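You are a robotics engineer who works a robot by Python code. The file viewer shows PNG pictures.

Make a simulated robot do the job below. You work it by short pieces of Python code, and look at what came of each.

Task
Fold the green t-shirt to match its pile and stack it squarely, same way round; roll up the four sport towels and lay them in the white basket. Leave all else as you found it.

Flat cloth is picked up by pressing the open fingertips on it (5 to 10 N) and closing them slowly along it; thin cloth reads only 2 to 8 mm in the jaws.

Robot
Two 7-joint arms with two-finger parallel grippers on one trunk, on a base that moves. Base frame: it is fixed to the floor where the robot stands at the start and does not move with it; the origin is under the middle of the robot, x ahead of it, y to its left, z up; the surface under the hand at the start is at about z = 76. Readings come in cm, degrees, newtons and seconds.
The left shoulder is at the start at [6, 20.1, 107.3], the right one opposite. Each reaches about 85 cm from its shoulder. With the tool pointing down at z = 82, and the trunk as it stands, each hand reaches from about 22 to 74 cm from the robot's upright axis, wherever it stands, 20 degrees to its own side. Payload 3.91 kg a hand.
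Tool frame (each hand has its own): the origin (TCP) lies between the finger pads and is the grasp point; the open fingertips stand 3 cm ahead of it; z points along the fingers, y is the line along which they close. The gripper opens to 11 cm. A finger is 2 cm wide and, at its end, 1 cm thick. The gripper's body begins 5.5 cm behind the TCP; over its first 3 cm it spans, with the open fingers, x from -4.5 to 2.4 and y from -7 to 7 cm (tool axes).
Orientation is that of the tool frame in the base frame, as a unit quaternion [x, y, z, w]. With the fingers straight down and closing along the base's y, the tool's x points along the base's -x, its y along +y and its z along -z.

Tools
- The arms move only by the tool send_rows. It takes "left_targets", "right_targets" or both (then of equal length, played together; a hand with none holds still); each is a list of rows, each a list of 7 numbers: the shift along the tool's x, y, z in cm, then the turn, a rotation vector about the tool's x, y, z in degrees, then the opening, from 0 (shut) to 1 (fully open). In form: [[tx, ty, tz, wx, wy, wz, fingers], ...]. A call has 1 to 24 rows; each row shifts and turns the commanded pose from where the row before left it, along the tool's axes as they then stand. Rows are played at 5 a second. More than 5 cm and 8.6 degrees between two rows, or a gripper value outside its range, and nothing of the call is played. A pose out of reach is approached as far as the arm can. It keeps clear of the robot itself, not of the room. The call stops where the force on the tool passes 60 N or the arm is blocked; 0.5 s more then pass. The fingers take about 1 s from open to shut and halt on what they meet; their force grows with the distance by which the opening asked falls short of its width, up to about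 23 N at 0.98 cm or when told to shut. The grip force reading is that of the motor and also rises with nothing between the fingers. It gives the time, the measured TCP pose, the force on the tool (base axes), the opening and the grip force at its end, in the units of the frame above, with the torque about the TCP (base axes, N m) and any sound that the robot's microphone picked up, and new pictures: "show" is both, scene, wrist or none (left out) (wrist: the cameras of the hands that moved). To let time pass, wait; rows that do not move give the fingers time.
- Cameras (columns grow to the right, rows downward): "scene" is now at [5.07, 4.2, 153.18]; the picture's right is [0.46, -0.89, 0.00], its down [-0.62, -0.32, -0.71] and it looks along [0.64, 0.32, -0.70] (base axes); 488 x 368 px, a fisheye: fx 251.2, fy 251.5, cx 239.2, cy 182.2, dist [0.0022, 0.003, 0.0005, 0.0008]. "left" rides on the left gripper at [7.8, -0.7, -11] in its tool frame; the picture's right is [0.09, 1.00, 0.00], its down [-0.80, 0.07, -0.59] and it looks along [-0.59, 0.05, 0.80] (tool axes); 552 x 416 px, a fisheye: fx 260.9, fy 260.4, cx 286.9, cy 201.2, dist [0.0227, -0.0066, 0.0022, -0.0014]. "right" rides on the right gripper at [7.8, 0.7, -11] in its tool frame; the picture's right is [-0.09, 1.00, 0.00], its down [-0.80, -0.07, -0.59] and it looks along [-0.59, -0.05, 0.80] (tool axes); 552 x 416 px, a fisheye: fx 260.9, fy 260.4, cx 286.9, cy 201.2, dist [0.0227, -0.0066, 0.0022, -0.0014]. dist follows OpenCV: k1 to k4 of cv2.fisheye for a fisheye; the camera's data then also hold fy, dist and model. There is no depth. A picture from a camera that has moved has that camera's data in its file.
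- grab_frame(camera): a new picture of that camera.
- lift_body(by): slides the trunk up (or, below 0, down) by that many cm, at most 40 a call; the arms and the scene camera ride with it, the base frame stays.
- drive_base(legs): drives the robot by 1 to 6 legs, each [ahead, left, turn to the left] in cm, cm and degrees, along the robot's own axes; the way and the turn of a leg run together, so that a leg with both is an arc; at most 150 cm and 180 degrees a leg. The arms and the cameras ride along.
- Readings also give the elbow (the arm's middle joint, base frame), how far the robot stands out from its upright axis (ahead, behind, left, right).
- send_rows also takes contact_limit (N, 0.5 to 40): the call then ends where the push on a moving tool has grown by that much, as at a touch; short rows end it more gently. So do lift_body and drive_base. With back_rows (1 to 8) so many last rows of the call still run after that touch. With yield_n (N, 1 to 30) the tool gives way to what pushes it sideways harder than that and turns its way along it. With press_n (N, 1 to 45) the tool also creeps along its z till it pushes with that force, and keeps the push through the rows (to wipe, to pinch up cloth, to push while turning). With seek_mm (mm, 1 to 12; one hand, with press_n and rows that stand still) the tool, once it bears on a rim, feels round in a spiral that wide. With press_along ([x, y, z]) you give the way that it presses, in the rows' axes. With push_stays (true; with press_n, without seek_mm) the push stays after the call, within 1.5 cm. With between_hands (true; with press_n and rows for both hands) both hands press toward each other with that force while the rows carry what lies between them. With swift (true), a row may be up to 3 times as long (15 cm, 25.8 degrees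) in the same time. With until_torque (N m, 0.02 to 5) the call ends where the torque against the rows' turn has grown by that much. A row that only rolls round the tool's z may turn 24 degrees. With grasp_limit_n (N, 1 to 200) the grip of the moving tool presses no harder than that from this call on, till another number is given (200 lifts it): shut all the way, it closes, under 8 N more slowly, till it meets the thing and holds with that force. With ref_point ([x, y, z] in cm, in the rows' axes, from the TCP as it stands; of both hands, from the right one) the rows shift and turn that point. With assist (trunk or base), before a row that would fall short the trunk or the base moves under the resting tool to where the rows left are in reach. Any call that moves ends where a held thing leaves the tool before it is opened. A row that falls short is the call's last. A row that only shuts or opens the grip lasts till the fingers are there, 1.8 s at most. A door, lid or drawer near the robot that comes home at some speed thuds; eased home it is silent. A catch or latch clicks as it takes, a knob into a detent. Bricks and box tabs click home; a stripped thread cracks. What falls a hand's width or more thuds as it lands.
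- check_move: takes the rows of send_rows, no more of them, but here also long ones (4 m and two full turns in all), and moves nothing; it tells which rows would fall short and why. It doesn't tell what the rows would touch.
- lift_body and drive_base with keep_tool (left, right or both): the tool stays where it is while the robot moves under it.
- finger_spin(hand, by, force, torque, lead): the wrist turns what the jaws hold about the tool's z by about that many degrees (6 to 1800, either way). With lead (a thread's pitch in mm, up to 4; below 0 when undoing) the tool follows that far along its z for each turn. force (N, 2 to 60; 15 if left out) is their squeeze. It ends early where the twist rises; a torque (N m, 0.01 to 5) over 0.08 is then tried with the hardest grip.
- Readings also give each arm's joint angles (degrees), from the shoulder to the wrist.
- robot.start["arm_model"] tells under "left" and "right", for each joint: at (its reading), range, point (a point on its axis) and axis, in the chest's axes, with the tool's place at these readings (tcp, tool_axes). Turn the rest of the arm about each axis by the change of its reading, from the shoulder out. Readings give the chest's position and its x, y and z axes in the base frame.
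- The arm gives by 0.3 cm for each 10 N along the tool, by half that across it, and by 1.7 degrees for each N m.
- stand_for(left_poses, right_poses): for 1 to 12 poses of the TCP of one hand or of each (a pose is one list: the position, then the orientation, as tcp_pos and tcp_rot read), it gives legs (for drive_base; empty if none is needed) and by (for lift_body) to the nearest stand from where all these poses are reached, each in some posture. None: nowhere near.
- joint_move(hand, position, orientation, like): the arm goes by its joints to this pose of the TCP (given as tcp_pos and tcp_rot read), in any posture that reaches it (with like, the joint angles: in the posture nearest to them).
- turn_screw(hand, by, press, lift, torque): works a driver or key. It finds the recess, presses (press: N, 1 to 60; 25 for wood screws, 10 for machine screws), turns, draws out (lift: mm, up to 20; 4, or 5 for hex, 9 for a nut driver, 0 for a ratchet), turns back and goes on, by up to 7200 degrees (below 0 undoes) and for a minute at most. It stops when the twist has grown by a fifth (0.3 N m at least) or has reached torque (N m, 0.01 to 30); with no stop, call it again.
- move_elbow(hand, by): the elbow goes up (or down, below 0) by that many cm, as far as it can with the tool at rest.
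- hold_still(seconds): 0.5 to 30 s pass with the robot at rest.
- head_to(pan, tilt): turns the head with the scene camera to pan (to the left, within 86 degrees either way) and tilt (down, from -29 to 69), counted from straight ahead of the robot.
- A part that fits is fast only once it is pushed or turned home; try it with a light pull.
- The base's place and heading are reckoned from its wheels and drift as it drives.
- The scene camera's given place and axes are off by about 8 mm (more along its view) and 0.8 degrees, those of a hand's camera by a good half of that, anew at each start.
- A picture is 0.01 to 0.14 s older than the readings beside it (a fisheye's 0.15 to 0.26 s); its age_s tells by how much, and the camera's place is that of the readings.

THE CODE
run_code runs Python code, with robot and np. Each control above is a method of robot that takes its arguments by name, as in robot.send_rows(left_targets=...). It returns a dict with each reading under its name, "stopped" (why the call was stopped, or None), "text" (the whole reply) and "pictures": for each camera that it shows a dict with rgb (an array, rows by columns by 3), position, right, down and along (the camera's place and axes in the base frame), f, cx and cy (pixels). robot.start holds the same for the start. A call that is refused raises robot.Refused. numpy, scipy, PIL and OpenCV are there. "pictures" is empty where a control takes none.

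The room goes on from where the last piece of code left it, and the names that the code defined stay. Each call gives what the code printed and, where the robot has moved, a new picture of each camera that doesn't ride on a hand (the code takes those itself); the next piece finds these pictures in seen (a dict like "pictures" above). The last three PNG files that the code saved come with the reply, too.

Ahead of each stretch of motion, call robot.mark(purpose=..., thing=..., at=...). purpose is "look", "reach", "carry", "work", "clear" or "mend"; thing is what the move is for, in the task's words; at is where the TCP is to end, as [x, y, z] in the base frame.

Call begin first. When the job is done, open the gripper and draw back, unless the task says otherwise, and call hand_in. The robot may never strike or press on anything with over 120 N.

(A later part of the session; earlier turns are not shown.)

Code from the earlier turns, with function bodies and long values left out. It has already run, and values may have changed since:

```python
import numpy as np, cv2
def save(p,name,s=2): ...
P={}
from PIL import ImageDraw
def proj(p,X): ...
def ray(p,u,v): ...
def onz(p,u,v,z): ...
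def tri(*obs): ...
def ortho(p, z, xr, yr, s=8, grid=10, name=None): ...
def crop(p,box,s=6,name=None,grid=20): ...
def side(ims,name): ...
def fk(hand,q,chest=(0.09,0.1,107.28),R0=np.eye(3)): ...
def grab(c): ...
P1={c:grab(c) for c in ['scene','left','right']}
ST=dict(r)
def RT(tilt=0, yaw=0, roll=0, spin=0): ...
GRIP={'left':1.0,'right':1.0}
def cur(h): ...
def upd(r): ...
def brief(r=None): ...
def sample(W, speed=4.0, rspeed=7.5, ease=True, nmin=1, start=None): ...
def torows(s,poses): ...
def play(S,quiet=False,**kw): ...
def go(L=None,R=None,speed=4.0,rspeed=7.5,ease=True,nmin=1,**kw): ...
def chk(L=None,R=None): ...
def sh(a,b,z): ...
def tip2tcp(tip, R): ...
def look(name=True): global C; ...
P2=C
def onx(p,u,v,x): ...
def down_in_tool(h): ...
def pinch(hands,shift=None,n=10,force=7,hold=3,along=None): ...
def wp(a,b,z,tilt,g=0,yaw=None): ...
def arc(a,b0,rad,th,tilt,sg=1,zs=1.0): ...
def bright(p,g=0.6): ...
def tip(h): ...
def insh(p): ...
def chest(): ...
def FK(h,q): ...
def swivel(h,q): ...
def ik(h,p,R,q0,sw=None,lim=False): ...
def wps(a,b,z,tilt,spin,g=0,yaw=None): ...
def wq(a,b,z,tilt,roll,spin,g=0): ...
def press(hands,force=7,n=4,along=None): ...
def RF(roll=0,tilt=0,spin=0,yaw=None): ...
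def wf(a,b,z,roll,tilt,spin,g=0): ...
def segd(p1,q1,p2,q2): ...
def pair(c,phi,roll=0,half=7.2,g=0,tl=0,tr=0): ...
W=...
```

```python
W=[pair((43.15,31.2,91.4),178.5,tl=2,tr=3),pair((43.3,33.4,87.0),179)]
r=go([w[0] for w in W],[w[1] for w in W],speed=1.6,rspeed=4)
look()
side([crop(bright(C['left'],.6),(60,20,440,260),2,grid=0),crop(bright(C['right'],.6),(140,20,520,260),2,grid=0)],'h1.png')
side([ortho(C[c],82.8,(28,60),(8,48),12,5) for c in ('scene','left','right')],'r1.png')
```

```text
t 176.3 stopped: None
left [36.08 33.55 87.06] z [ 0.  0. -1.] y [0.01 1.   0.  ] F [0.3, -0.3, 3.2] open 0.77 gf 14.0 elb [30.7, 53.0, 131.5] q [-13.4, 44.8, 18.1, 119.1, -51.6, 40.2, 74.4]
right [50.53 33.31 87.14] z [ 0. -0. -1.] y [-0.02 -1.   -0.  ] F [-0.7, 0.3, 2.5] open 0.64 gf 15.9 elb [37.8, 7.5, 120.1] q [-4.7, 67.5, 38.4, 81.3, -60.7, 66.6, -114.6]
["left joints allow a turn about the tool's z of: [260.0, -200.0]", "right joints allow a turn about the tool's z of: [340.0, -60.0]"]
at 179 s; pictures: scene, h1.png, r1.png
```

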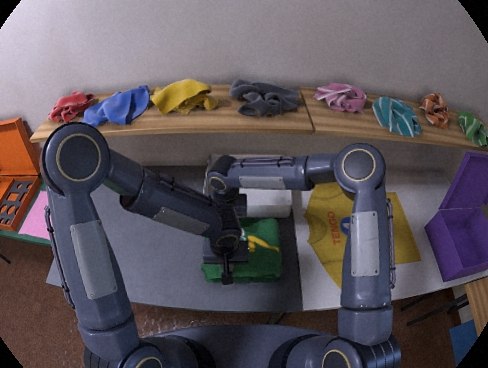

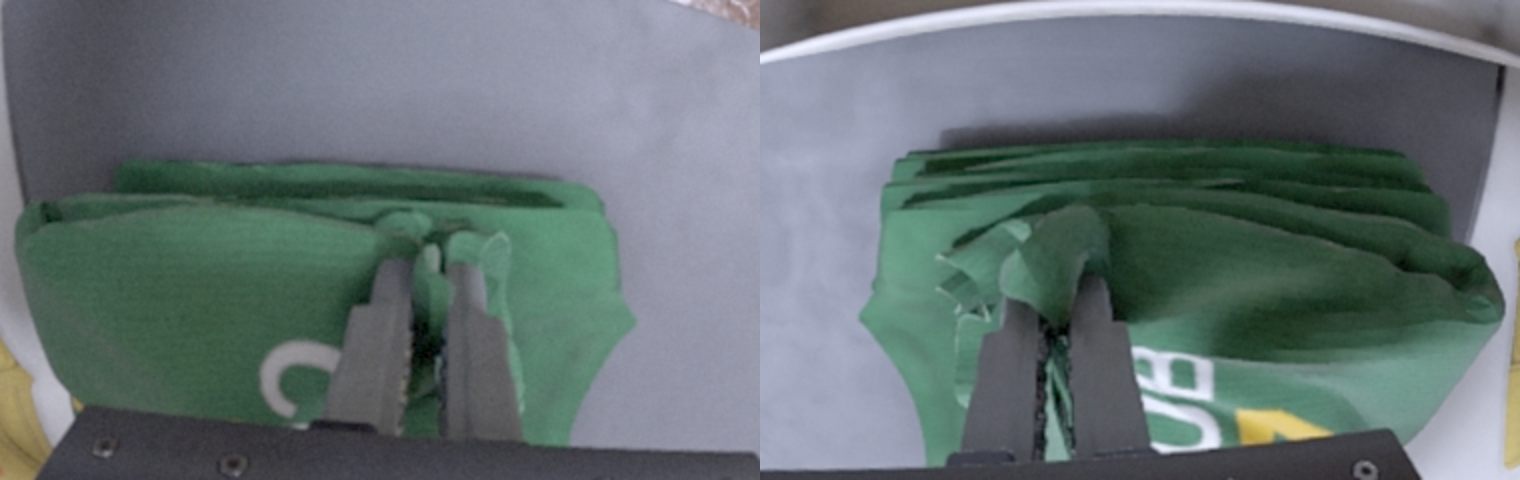

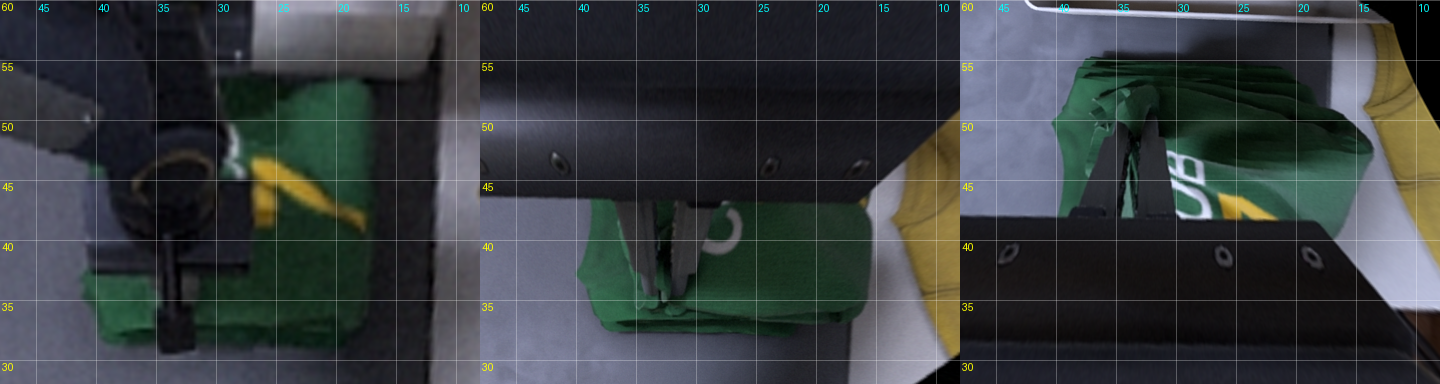

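```python
robot.mark(purpose="clear",thing="green t-shirt on its pile",at=[36,37,91])
n=8
# left tool: y=+y, x=-x ; right tool: y=-y, x=+x ; lower the +y finger = negative roll about base x
Lr=[[0,2.7/n,0,6/n,0,0,float(.07+.46*(i+1)/n)] for i in range(n)]+[[0,0,0,0,0,0,.53]]
Rr=[[0,-2.7/n,0,-6/n,0,0,float(.06+.47*(i+1)/n)] for i in range(n)]+[[0,0,0,0,0,0,.53]]
r=upd(robot.send_rows(left_targets=Lr,right_targets=Rr,press_n=3)); GRIP['left']=GRIP['right']=.53; brief()
look()
side([crop(bright(C['left'],.6),(60,20,440,260),2,grid=0),crop(bright(C['right'],.6),(140,20,520,260),2,grid=0)],'h1.png')
```

```text
t 181.2 stopped: None
left [36.12 36.3  86.59] z [-0.   -0.1  -0.99] y [ 0.02  0.99 -0.1 ] F [-0.1, 0.3, 0.4] open 5.82 gf 0.1 elb [29.9, 56.8, 131.5] q [-5.0, 41.5, 18.5, 123.4, -52.2, 33.0, 67.8]
right [50.53 35.96 86.54] z [-0.   -0.1  -0.99] y [-0.02 -0.99  0.1 ] F [-0.1, 0.1, 1.0] open 5.82 gf 0.7 elb [38.2, 11.9, 119.3] q [-11.6, 71.6, 36.0, 74.5, -60.7, 72.2, -113.1]
["left joints allow a turn about the tool's z of: [260.0, -210.0]", "right joints allow a turn about the tool's z of: [330.0, -60.0]"]
at 182 s; pictures: scene, h1.png
```

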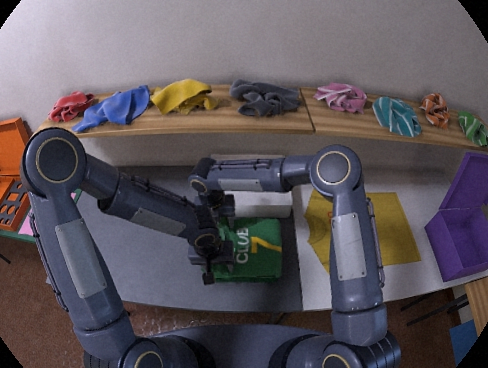

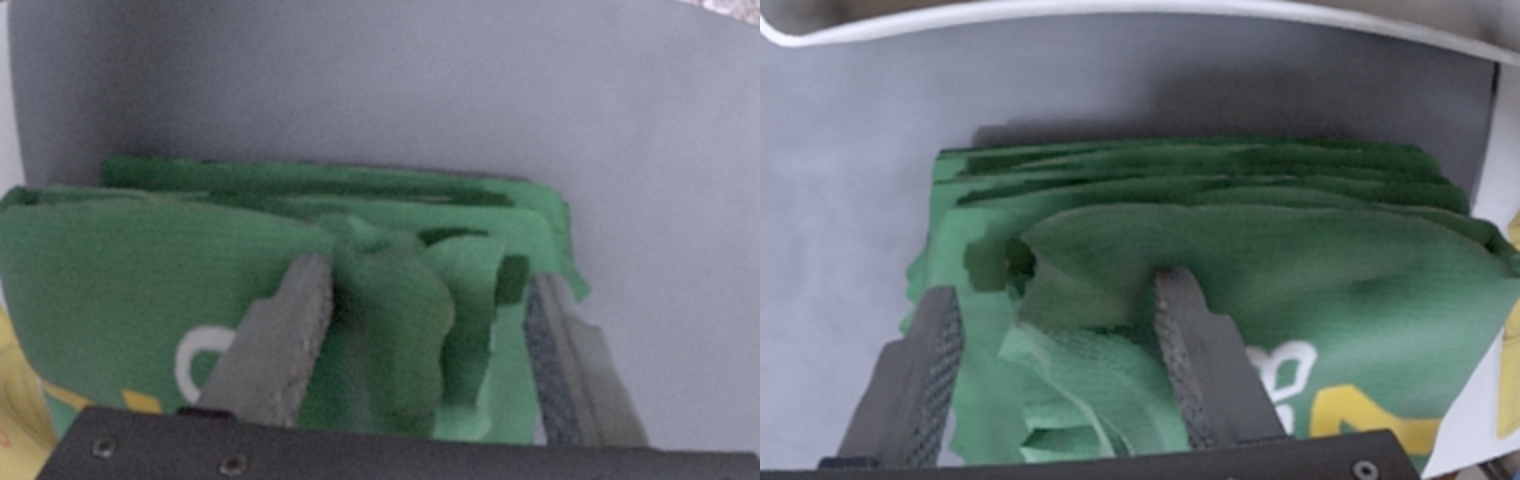

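```python
RL=RF(0,0,0,yaw=-1); RR=RF(0,0,180,yaw=-1)
r=go([((36,37,91),RL,.53),((34,42,95),RL,.6)],[((50.4,36,91),RR,.53),((50.2,31,94),RR,.6)],speed=3)
look()
side([crop(bright(C['left'],.6),(60,20,440,260),2,grid=0),crop(bright(C['right'],.6),(140,20,520,260),2,grid=0)],'h1.png')
side([ortho(C[c],83.5,(28,60),(8,48),14,5) for c in ('scene','left','right')],'r1.png')
```

```text
t 184.3 stopped: None
left [33.96 41.93 94.92] z [-0. -0. -1.] y [ 0.01  1.   -0.  ] F [0.5, 0.1, -0.1] open 6.43 gf 0.0 elb [20.5, 60.9, 136.4] q [0.3, 22.3, 25.1, 127.4, -38.4, 47.9, 54.3]
right [50.19 31.04 93.96] z [ 0.01 -0.   -1.  ] y [-0.02 -1.    0.  ] F [0.1, 0.6, -0.1] open 6.72 gf 0.0 elb [35.4, 5.1, 124.2] q [-3.4, 58.5, 41.2, 83.5, -55.2, 71.9, -117.9]
["left joints allow a turn about the tool's z of: [250.0, -220.0]", "right joints allow a turn about the tool's z of: [360.0, -60.0]"]
at 184 s; pictures: scene, h1.png, r1.png
```

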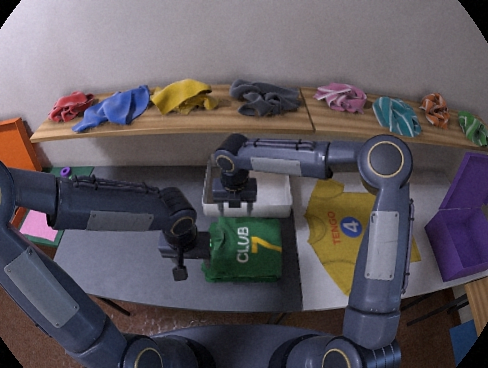

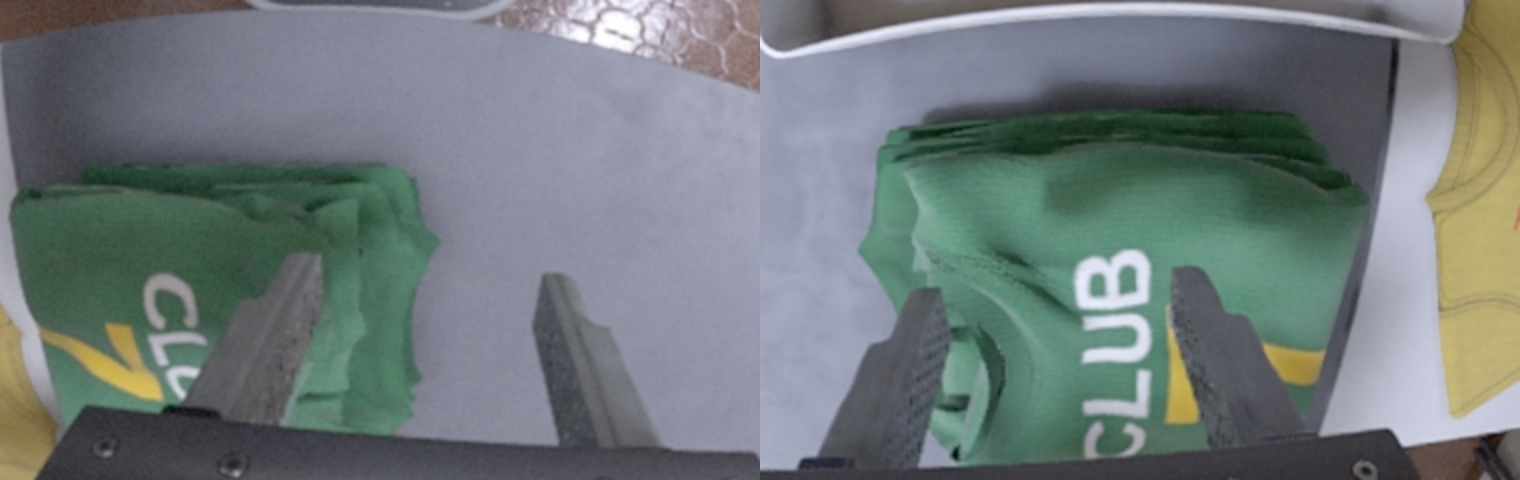

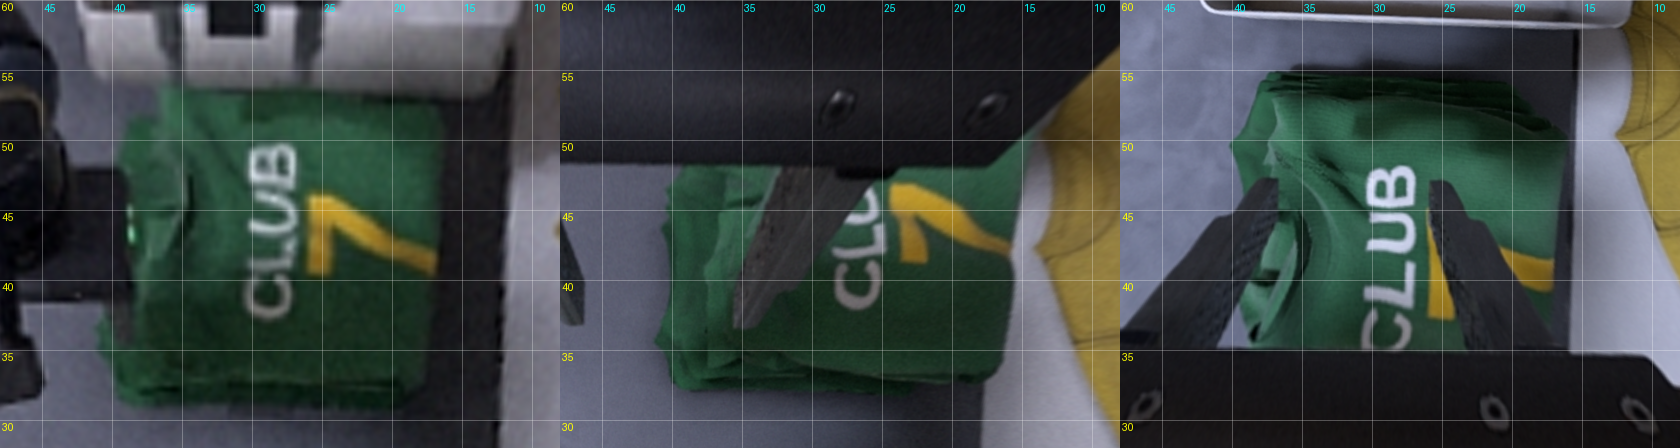

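```python
robot.mark(purpose="work",thing="green t-shirt, smooth it on the pile",at=[43.3,39,86])
RR=RF(8,0,90,yaw=-2); RL=RF(-22,0,-90,yaw=-2)
def at(tipp,R): return np.array(tipp,float)-3*R.apply([0,0,1])
Lp=[((38,39,93),RF(-10,0,-45,yaw=-2),.7),(at((43.3,30.5,87.5),RL),RL,.78),(at((43.3,30.0,85.6),RL),RL,.78)]
Rp=[((47,24,93),RF(4,0,135,yaw=-2),.7),(at((43.0,20.5,87.5),RR),RR,.8),(at((43.0,20.5,85.6),RR),RR,.8)]
S=sample({'left':Lp,'right':Rp},3,8)
x=chk(S['left'],S['right'])
if x['text'].startswith('every'):
    play(S,quiet=True)
    r=upd(robot.send_rows(right_targets=[[0,0,0,0,0,0,.8]]*8,press_n=6,push_stays=True)); brief()
    r=upd(robot.send_rows(left_targets=[[0,0,0,0,0,0,.78]]*6,press_n=2.5,press_along=down_in_tool('left'))); brief()
    look()
    side([crop(bright(C['left'],.6),(60,0,500,260),2,grid=0),crop(bright(C['right'],.6),(60,0,500,260),2,grid=0)],'h1.png')
```

```text
every row is in reach
t 190.4 stopped: None
left [43.37 31.1  88.43] z [-0.01 -0.37 -0.93] y [ 1.   -0.04  0.  ] F [-0.8, 1.0, 0.1] open 8.54 gf 0.1 elb [33.8, 63.9, 123.4] q [16.2, 53.4, 43.0, 109.2, -54.2, 39.7, -31.6]
right [43.   20.26 87.13] z [-0.    0.14 -0.99] y [-1.    0.04  0.01] F [0.1, 0.1, 0.5] open 8.8 gf 0.1 elb [29.9, -1.2, 128.9] q [6.7, 44.0, 24.1, 111.3, -47.3, 40.5, -37.4]
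["right joints allow a turn about the tool's z of: [300.0, -150.0]"]
t 192.2 stopped: None
left [43.32 31.09 87.97] z [-0.01 -0.37 -0.93] y [ 1.   -0.04  0.  ] F [-0.9, 0.8, 0.5] open 8.54 gf 0.1 elb [33.9, 63.8, 123.2] q [16.0, 53.8, 42.4, 109.3, -54.7, 39.1, -31.4]
right [43.02 20.36 86.43] z [-0.    0.14 -0.99] y [-1.    0.04  0.01] F [0.0, 0.1, 2.0] open 8.8 gf 0.1 elb [30.3, -1.0, 128.6] q [6.4, 45.0, 23.3, 111.2, -48.1, 39.5, -36.8]
["left joints allow a turn about the tool's z of: [150.0, -300.0]"]
at 192 s; pictures: scene, h1.png
```

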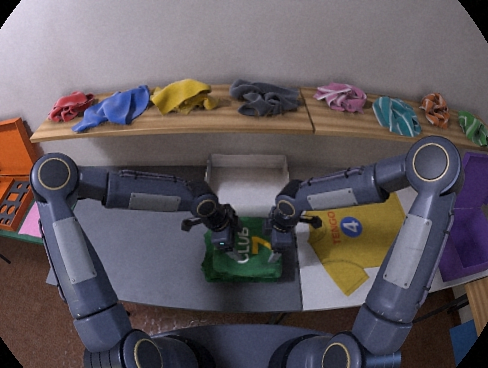

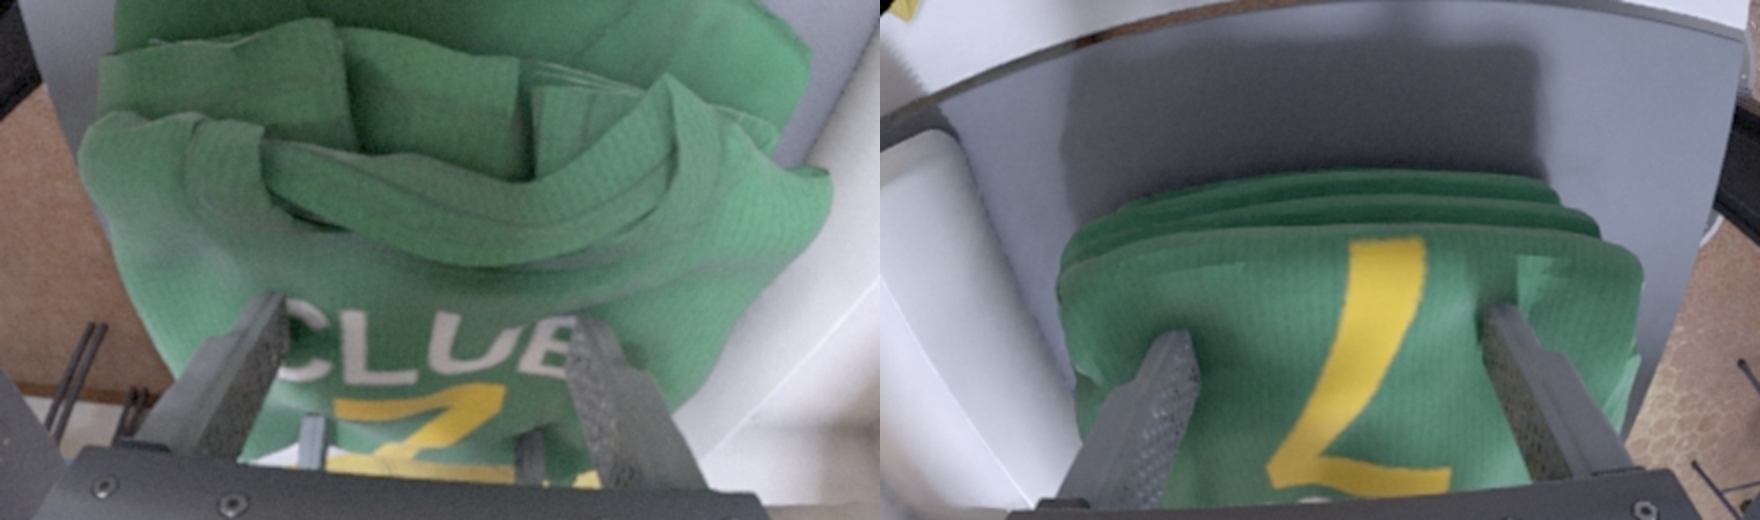

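```python
r=go([((43.3,31.3,86.8),RL,.78),((43.5,35,86.5),RL,.78),((43.6,39.5,86.2),RL,.78),((43.7,41.5,86.6),RL,.78),((43.7,43.5,90),RL,.78)],speed=1.2)
look()
side([crop(bright(C['left'],.6),(60,0,500,260),2,grid=0),crop(bright(C['right'],.6),(60,0,500,260),2,grid=0)],'h1.png')
side([ortho(C[c],83.5,(28,60),(8,48),14,5) for c in ('scene','left')],'r1.png')
```

```text
t 195.5 stopped: None
left [43.76 43.62 89.98] z [-0.01 -0.37 -0.93] y [ 1.   -0.04  0.  ] F [-0.8, 0.8, 0.1] open 8.54 gf 0.1 elb [26.5, 72.5, 124.0] q [39.3, 45.4, 50.9, 112.1, -46.7, 46.0, -53.2]
right [43.02 20.46 86.14] z [ 0.    0.13 -0.99] y [-1.    0.04  0.  ] F [0.0, -0.1, 5.4] open 8.83 gf 0.1 elb [30.5, -0.9, 128.4] q [6.2, 45.4, 23.0, 111.0, -48.4, 39.2, -36.5]
["left joints allow a turn about the tool's z of: [130.0, -320.0]"]
at 195 s; pictures: scene, h1.png, r1.png
```

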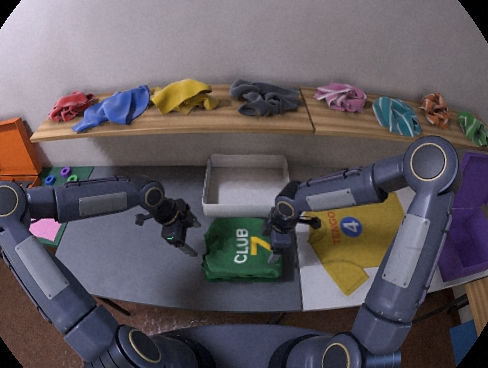

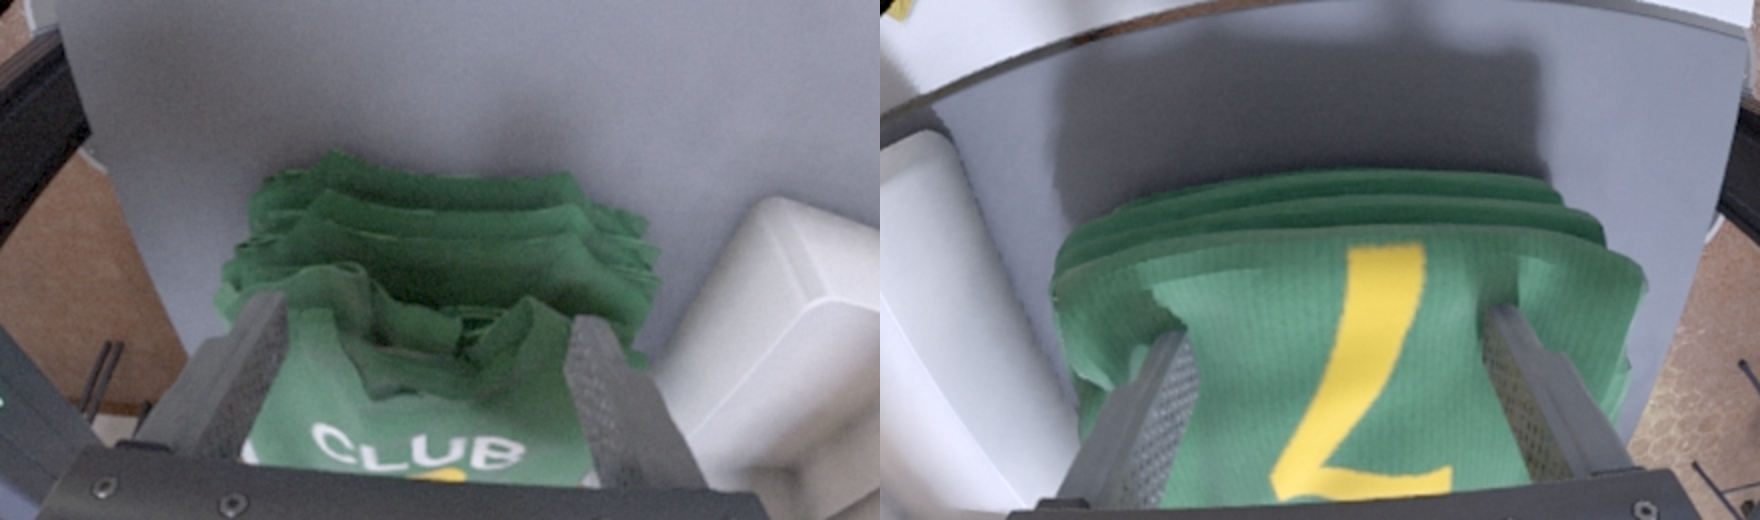

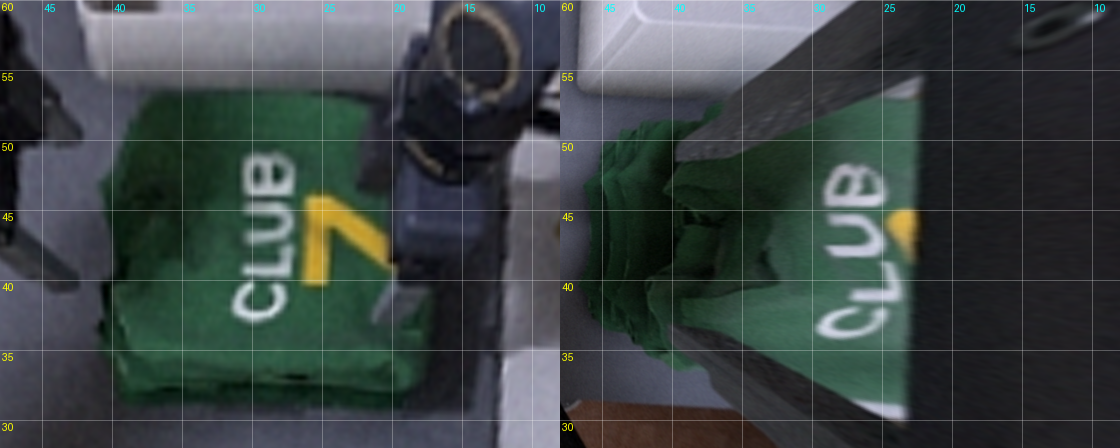

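```python
robot.mark(purpose="clear",thing="green t-shirt on its pile",at=[40,12,105])
Lp=[((43,46,96),RF(-12,5,-65,yaw=-2),.6),((40,50,108),RF(0,15,-20,yaw=-2),.5)]
Rp=[((42.8,20,92),RF(5,0,80,yaw=-2),.7),((38,14,104),RF(0,10,30,yaw=-2),.5)]
r=go(Lp,Rp,speed=4.2,rspeed=8)
look()
side([crop(bright(C['left'],.7),(0,0,400,260),2,grid=0),crop(bright(C['right'],.7),(150,0,552,260),2,grid=0)],'h1.png')
side([ortho(C[c],83.8,(28,60),(8,48),14,5) for c in ('scene','left','right')],'r1.png')
```

```text
t 198.2 stopped: None
left [ 39.96  49.98 107.98] z [ 0.26 -0.01 -0.97] y [0.36 0.93 0.09] F [0.8, 0.2, 0.2] open 5.6 gf 0.1 elb [7.8, 62.0, 138.7] q [31.7, 0.2, 46.0, 116.8, -27.5, 55.7, 5.1]
right [ 37.99  13.78 103.75] z [ 0.18 -0.   -0.98] y [-0.47  0.88 -0.08] F [0.2, 0.9, 0.1] open 5.63 gf 0.1 elb [11.1, -1.3, 138.5] q [-1.9, 7.7, 19.1, 120.2, -31.0, 53.8, 8.5]
["left joints allow a turn about the tool's z of: [170.0, -160.0]", "right joints allow a turn about the tool's z of: [160.0, -180.0]"]
at 198 s; pictures: scene, h1.png, r1.png
```

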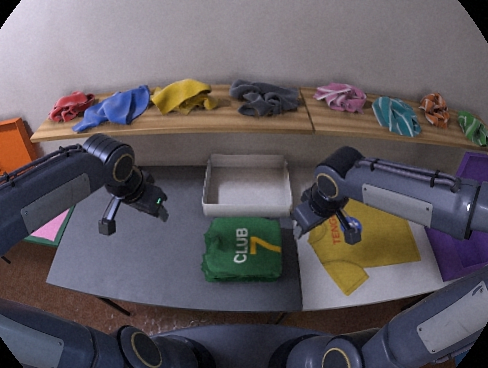

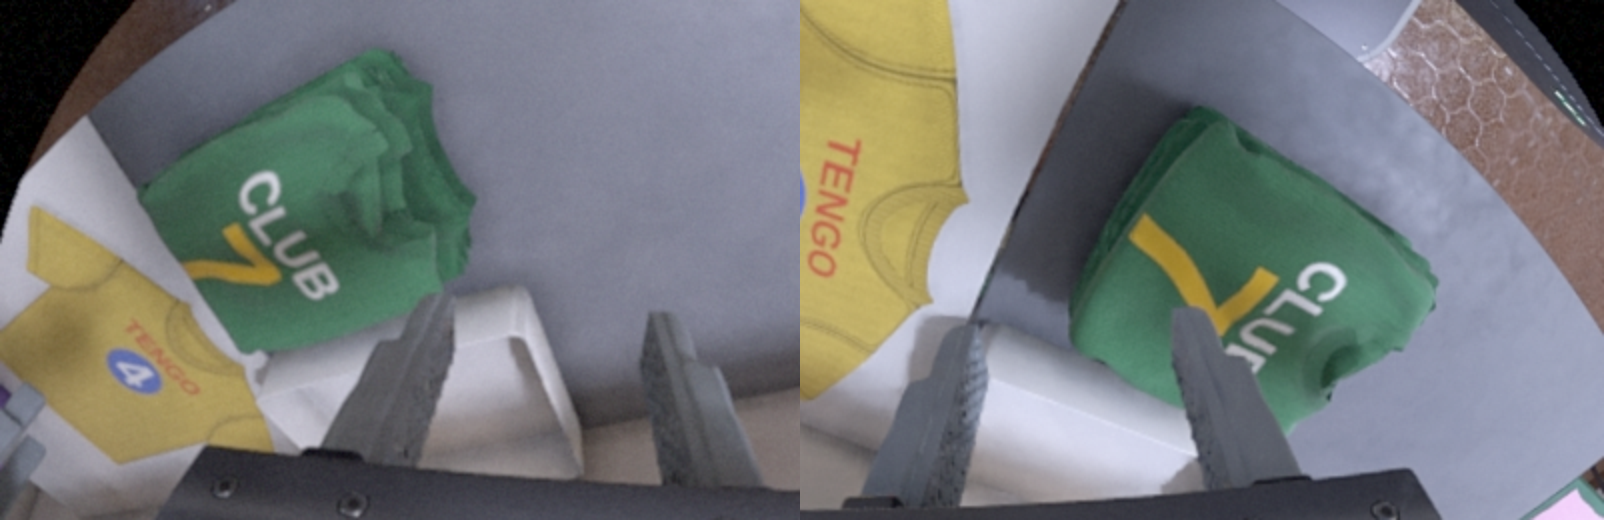

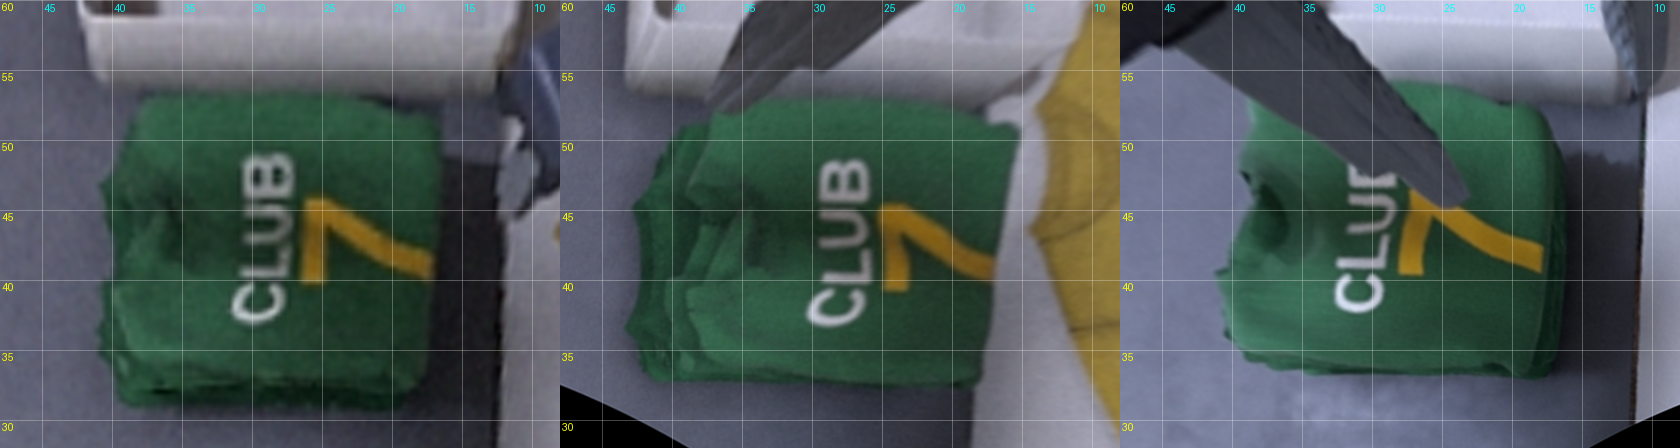

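```python
robot.mark(purpose="reach",thing="blue sport towel",at=[43,91,108])
r=upd(robot.drive_base(legs=[[1.5,41.5,-1.4]])); print(ST['robot x, y, heading'],ST['chest position'],ST['stopped'])
look(); SH0=C['scene']
crop(C['scene'],(120,70,330,145),7,'a.png',grid=10); crop(C['scene'],(270,70,450,145),7,'b.png',grid=10)
ortho(C['scene'],114,(55,95),(5,110),13,5,'c.png');
```

```text
[4.0, 72.3, -2.6] [4.11, 72.66, 106.98] None
at 201 s; pictures: scene, a.png, b.png, c.png
```

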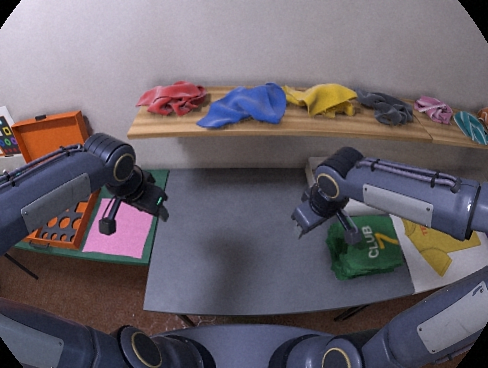

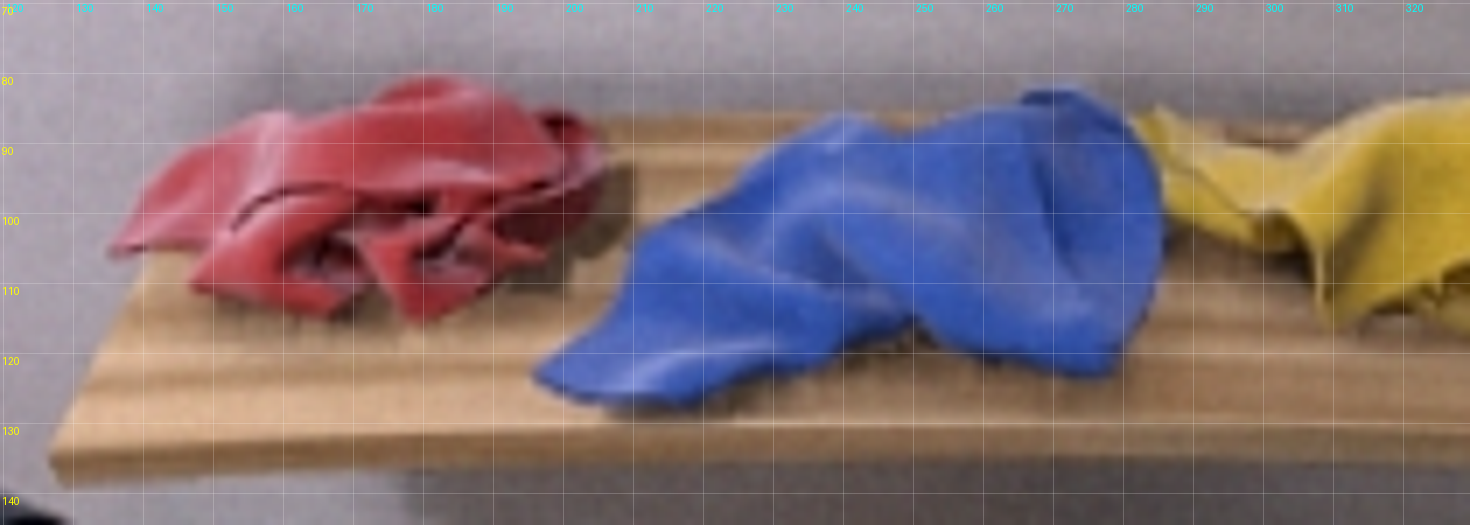

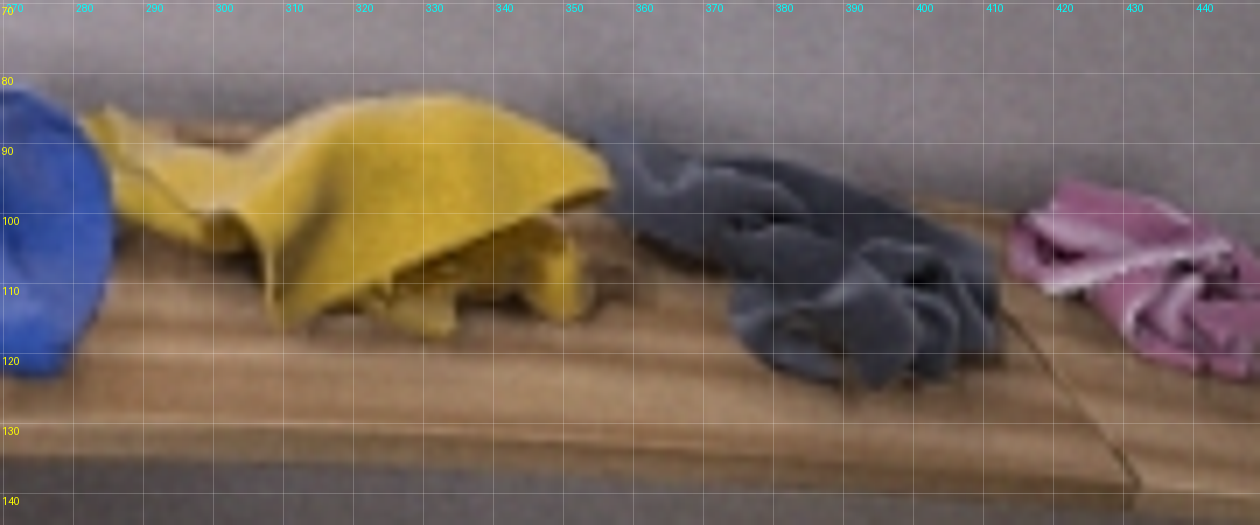

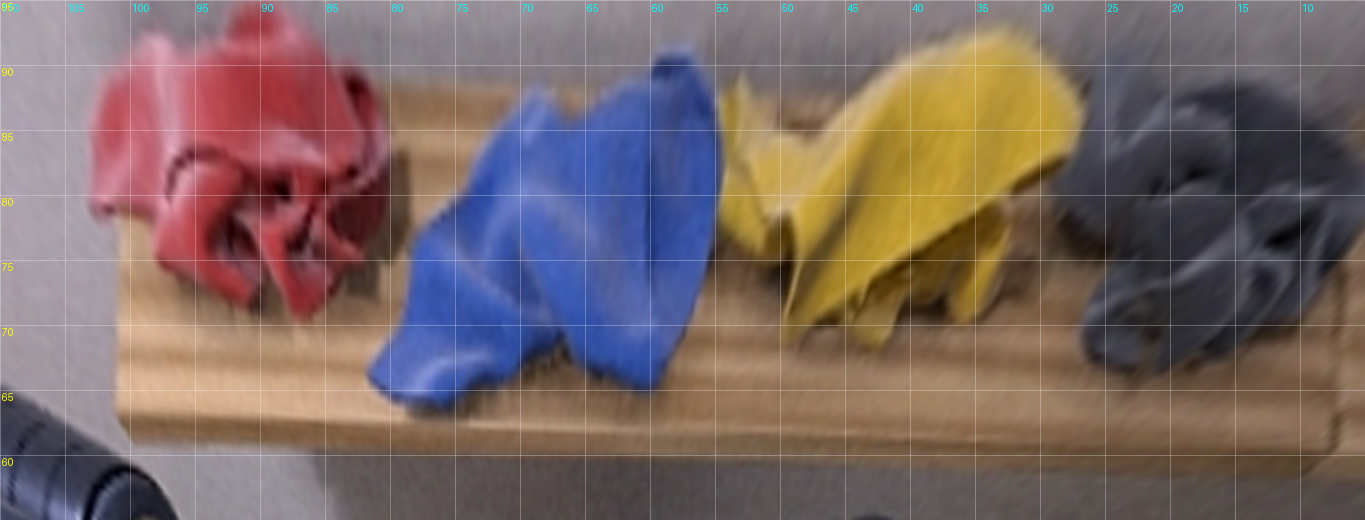

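```python
YAW=-2.6
Lp=[((46,88,120),RT(22,YAW),.45),((60,80,127),RT(25,YAW),.45)]
Rp=[((44,56,118),RT(20,YAW),.45),((59,58,127),RT(25,YAW),.45)]
robot.mark(purpose="reach",thing="blue sport towel, its front corners",at=[66,80,117])
x=chk(Lp,Rp)
if x['text'].startswith('every'):
    r=go(Lp,Rp,speed=4.2,rspeed=8)
    look(); T1=C
    crop(C['left'],(20,0,552,240),3,'a.png',grid=20); crop(C['right'],(20,0,552,240),3,'b.png',grid=20)
```

```text
every row is in reach
t 203.3 stopped: None
left [ 59.91  80.05 127.07] z [ 0.42 -0.02 -0.91] y [ 0.04  1.   -0.  ] F [0.6, 0.6, 0.5] open 4.9 gf 0.1 elb [30.0, 100.2, 133.8] q [-3.7, 33.9, 50.8, 57.1, -57.3, 93.0, 37.3]
right [ 58.89  58.1  127.05] z [ 0.42 -0.02 -0.91] y [ 0.05  1.   -0.  ] F [-0.1, 1.2, 0.5] open 5.02 gf 0.1 elb [23.4, 44.9, 136.7] q [-14.5, 26.7, 22.0, 58.5, -39.5, 85.2, 28.6]
["left joints allow a turn about the tool's z of: [210.0, -140.0]", "right joints allow a turn about the tool's z of: [150.0, -210.0]"]
at 203 s; pictures: scene, a.png, b.png
```

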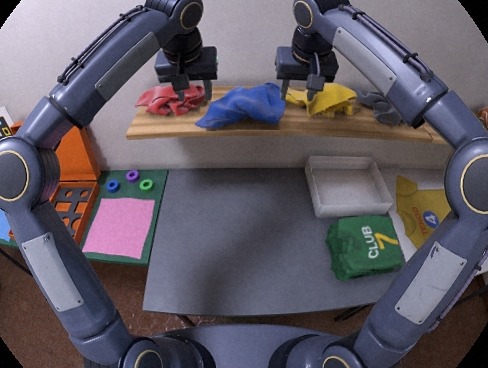

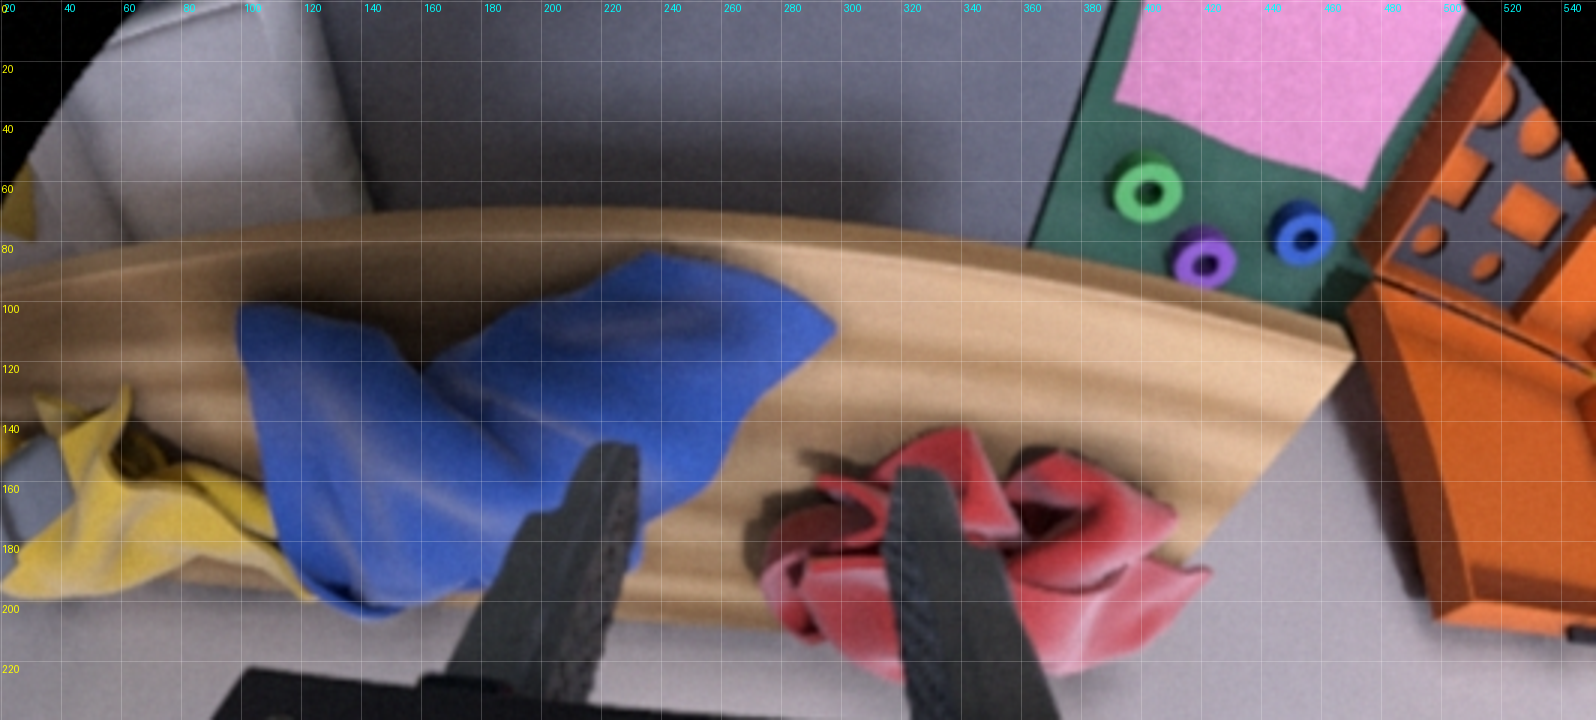

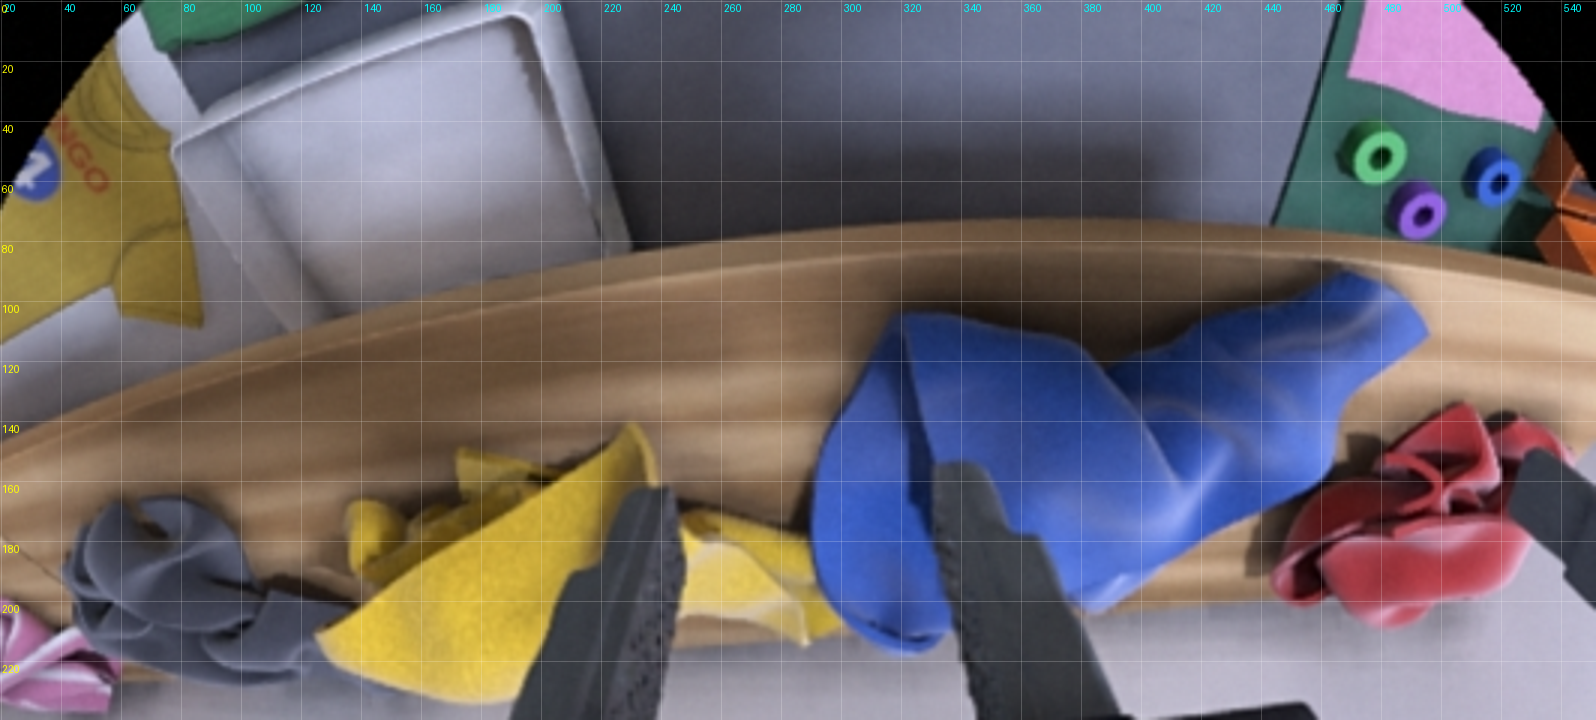

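```python
def blob(p,uv,rad,kind):
    u,v=uv; im=p['rgb'].astype(float); H,W,_=im.shape
    u0,u1,v0,v1=max(0,int(u-rad)),min(W,int(u+rad+1)),max(0,int(v-rad)),min(H,int(v+rad+1))
    s=im[v0:v1,u0:u1]; R,G,B=s[...,0],s[...,1],s[...,2]
    return s
marks={'gring':(81,105.6,78),'pring':(85.5,111,78),'bring':(81,116,78)}
pics={'P_s':P['scene'],'P_l':P['left'],'P_r':P['right'],'1_s':P1['scene'],'1_l':P1['left'],'1_r':P1['right'],'2_l':P2['left'],'T_s':T1['scene'],'T_l':T1['left'],'T_r':T1['right']}
ims=[]
for k,p in pics.items():
    c=proj(p,(78,108,77)); u,v=int(c[0]),int(c[1]); w=50 if k in('2_l','T_l','T_r','1_l') else 34
    im=crop(p,(u-w,v-w,u+w,v+w),int(400/(2*w)),grid=10); ImageDraw.Draw(im).text((150,380 if w==50 else 320),k,fill=(255,255,255)); ims.append(im)
side(ims[:4],'a.png'); side(ims[4:7],'b.png'); side(ims[7:],'c.png')
```

```text
at 203 s; pictures: a.png, b.png, c.png
```

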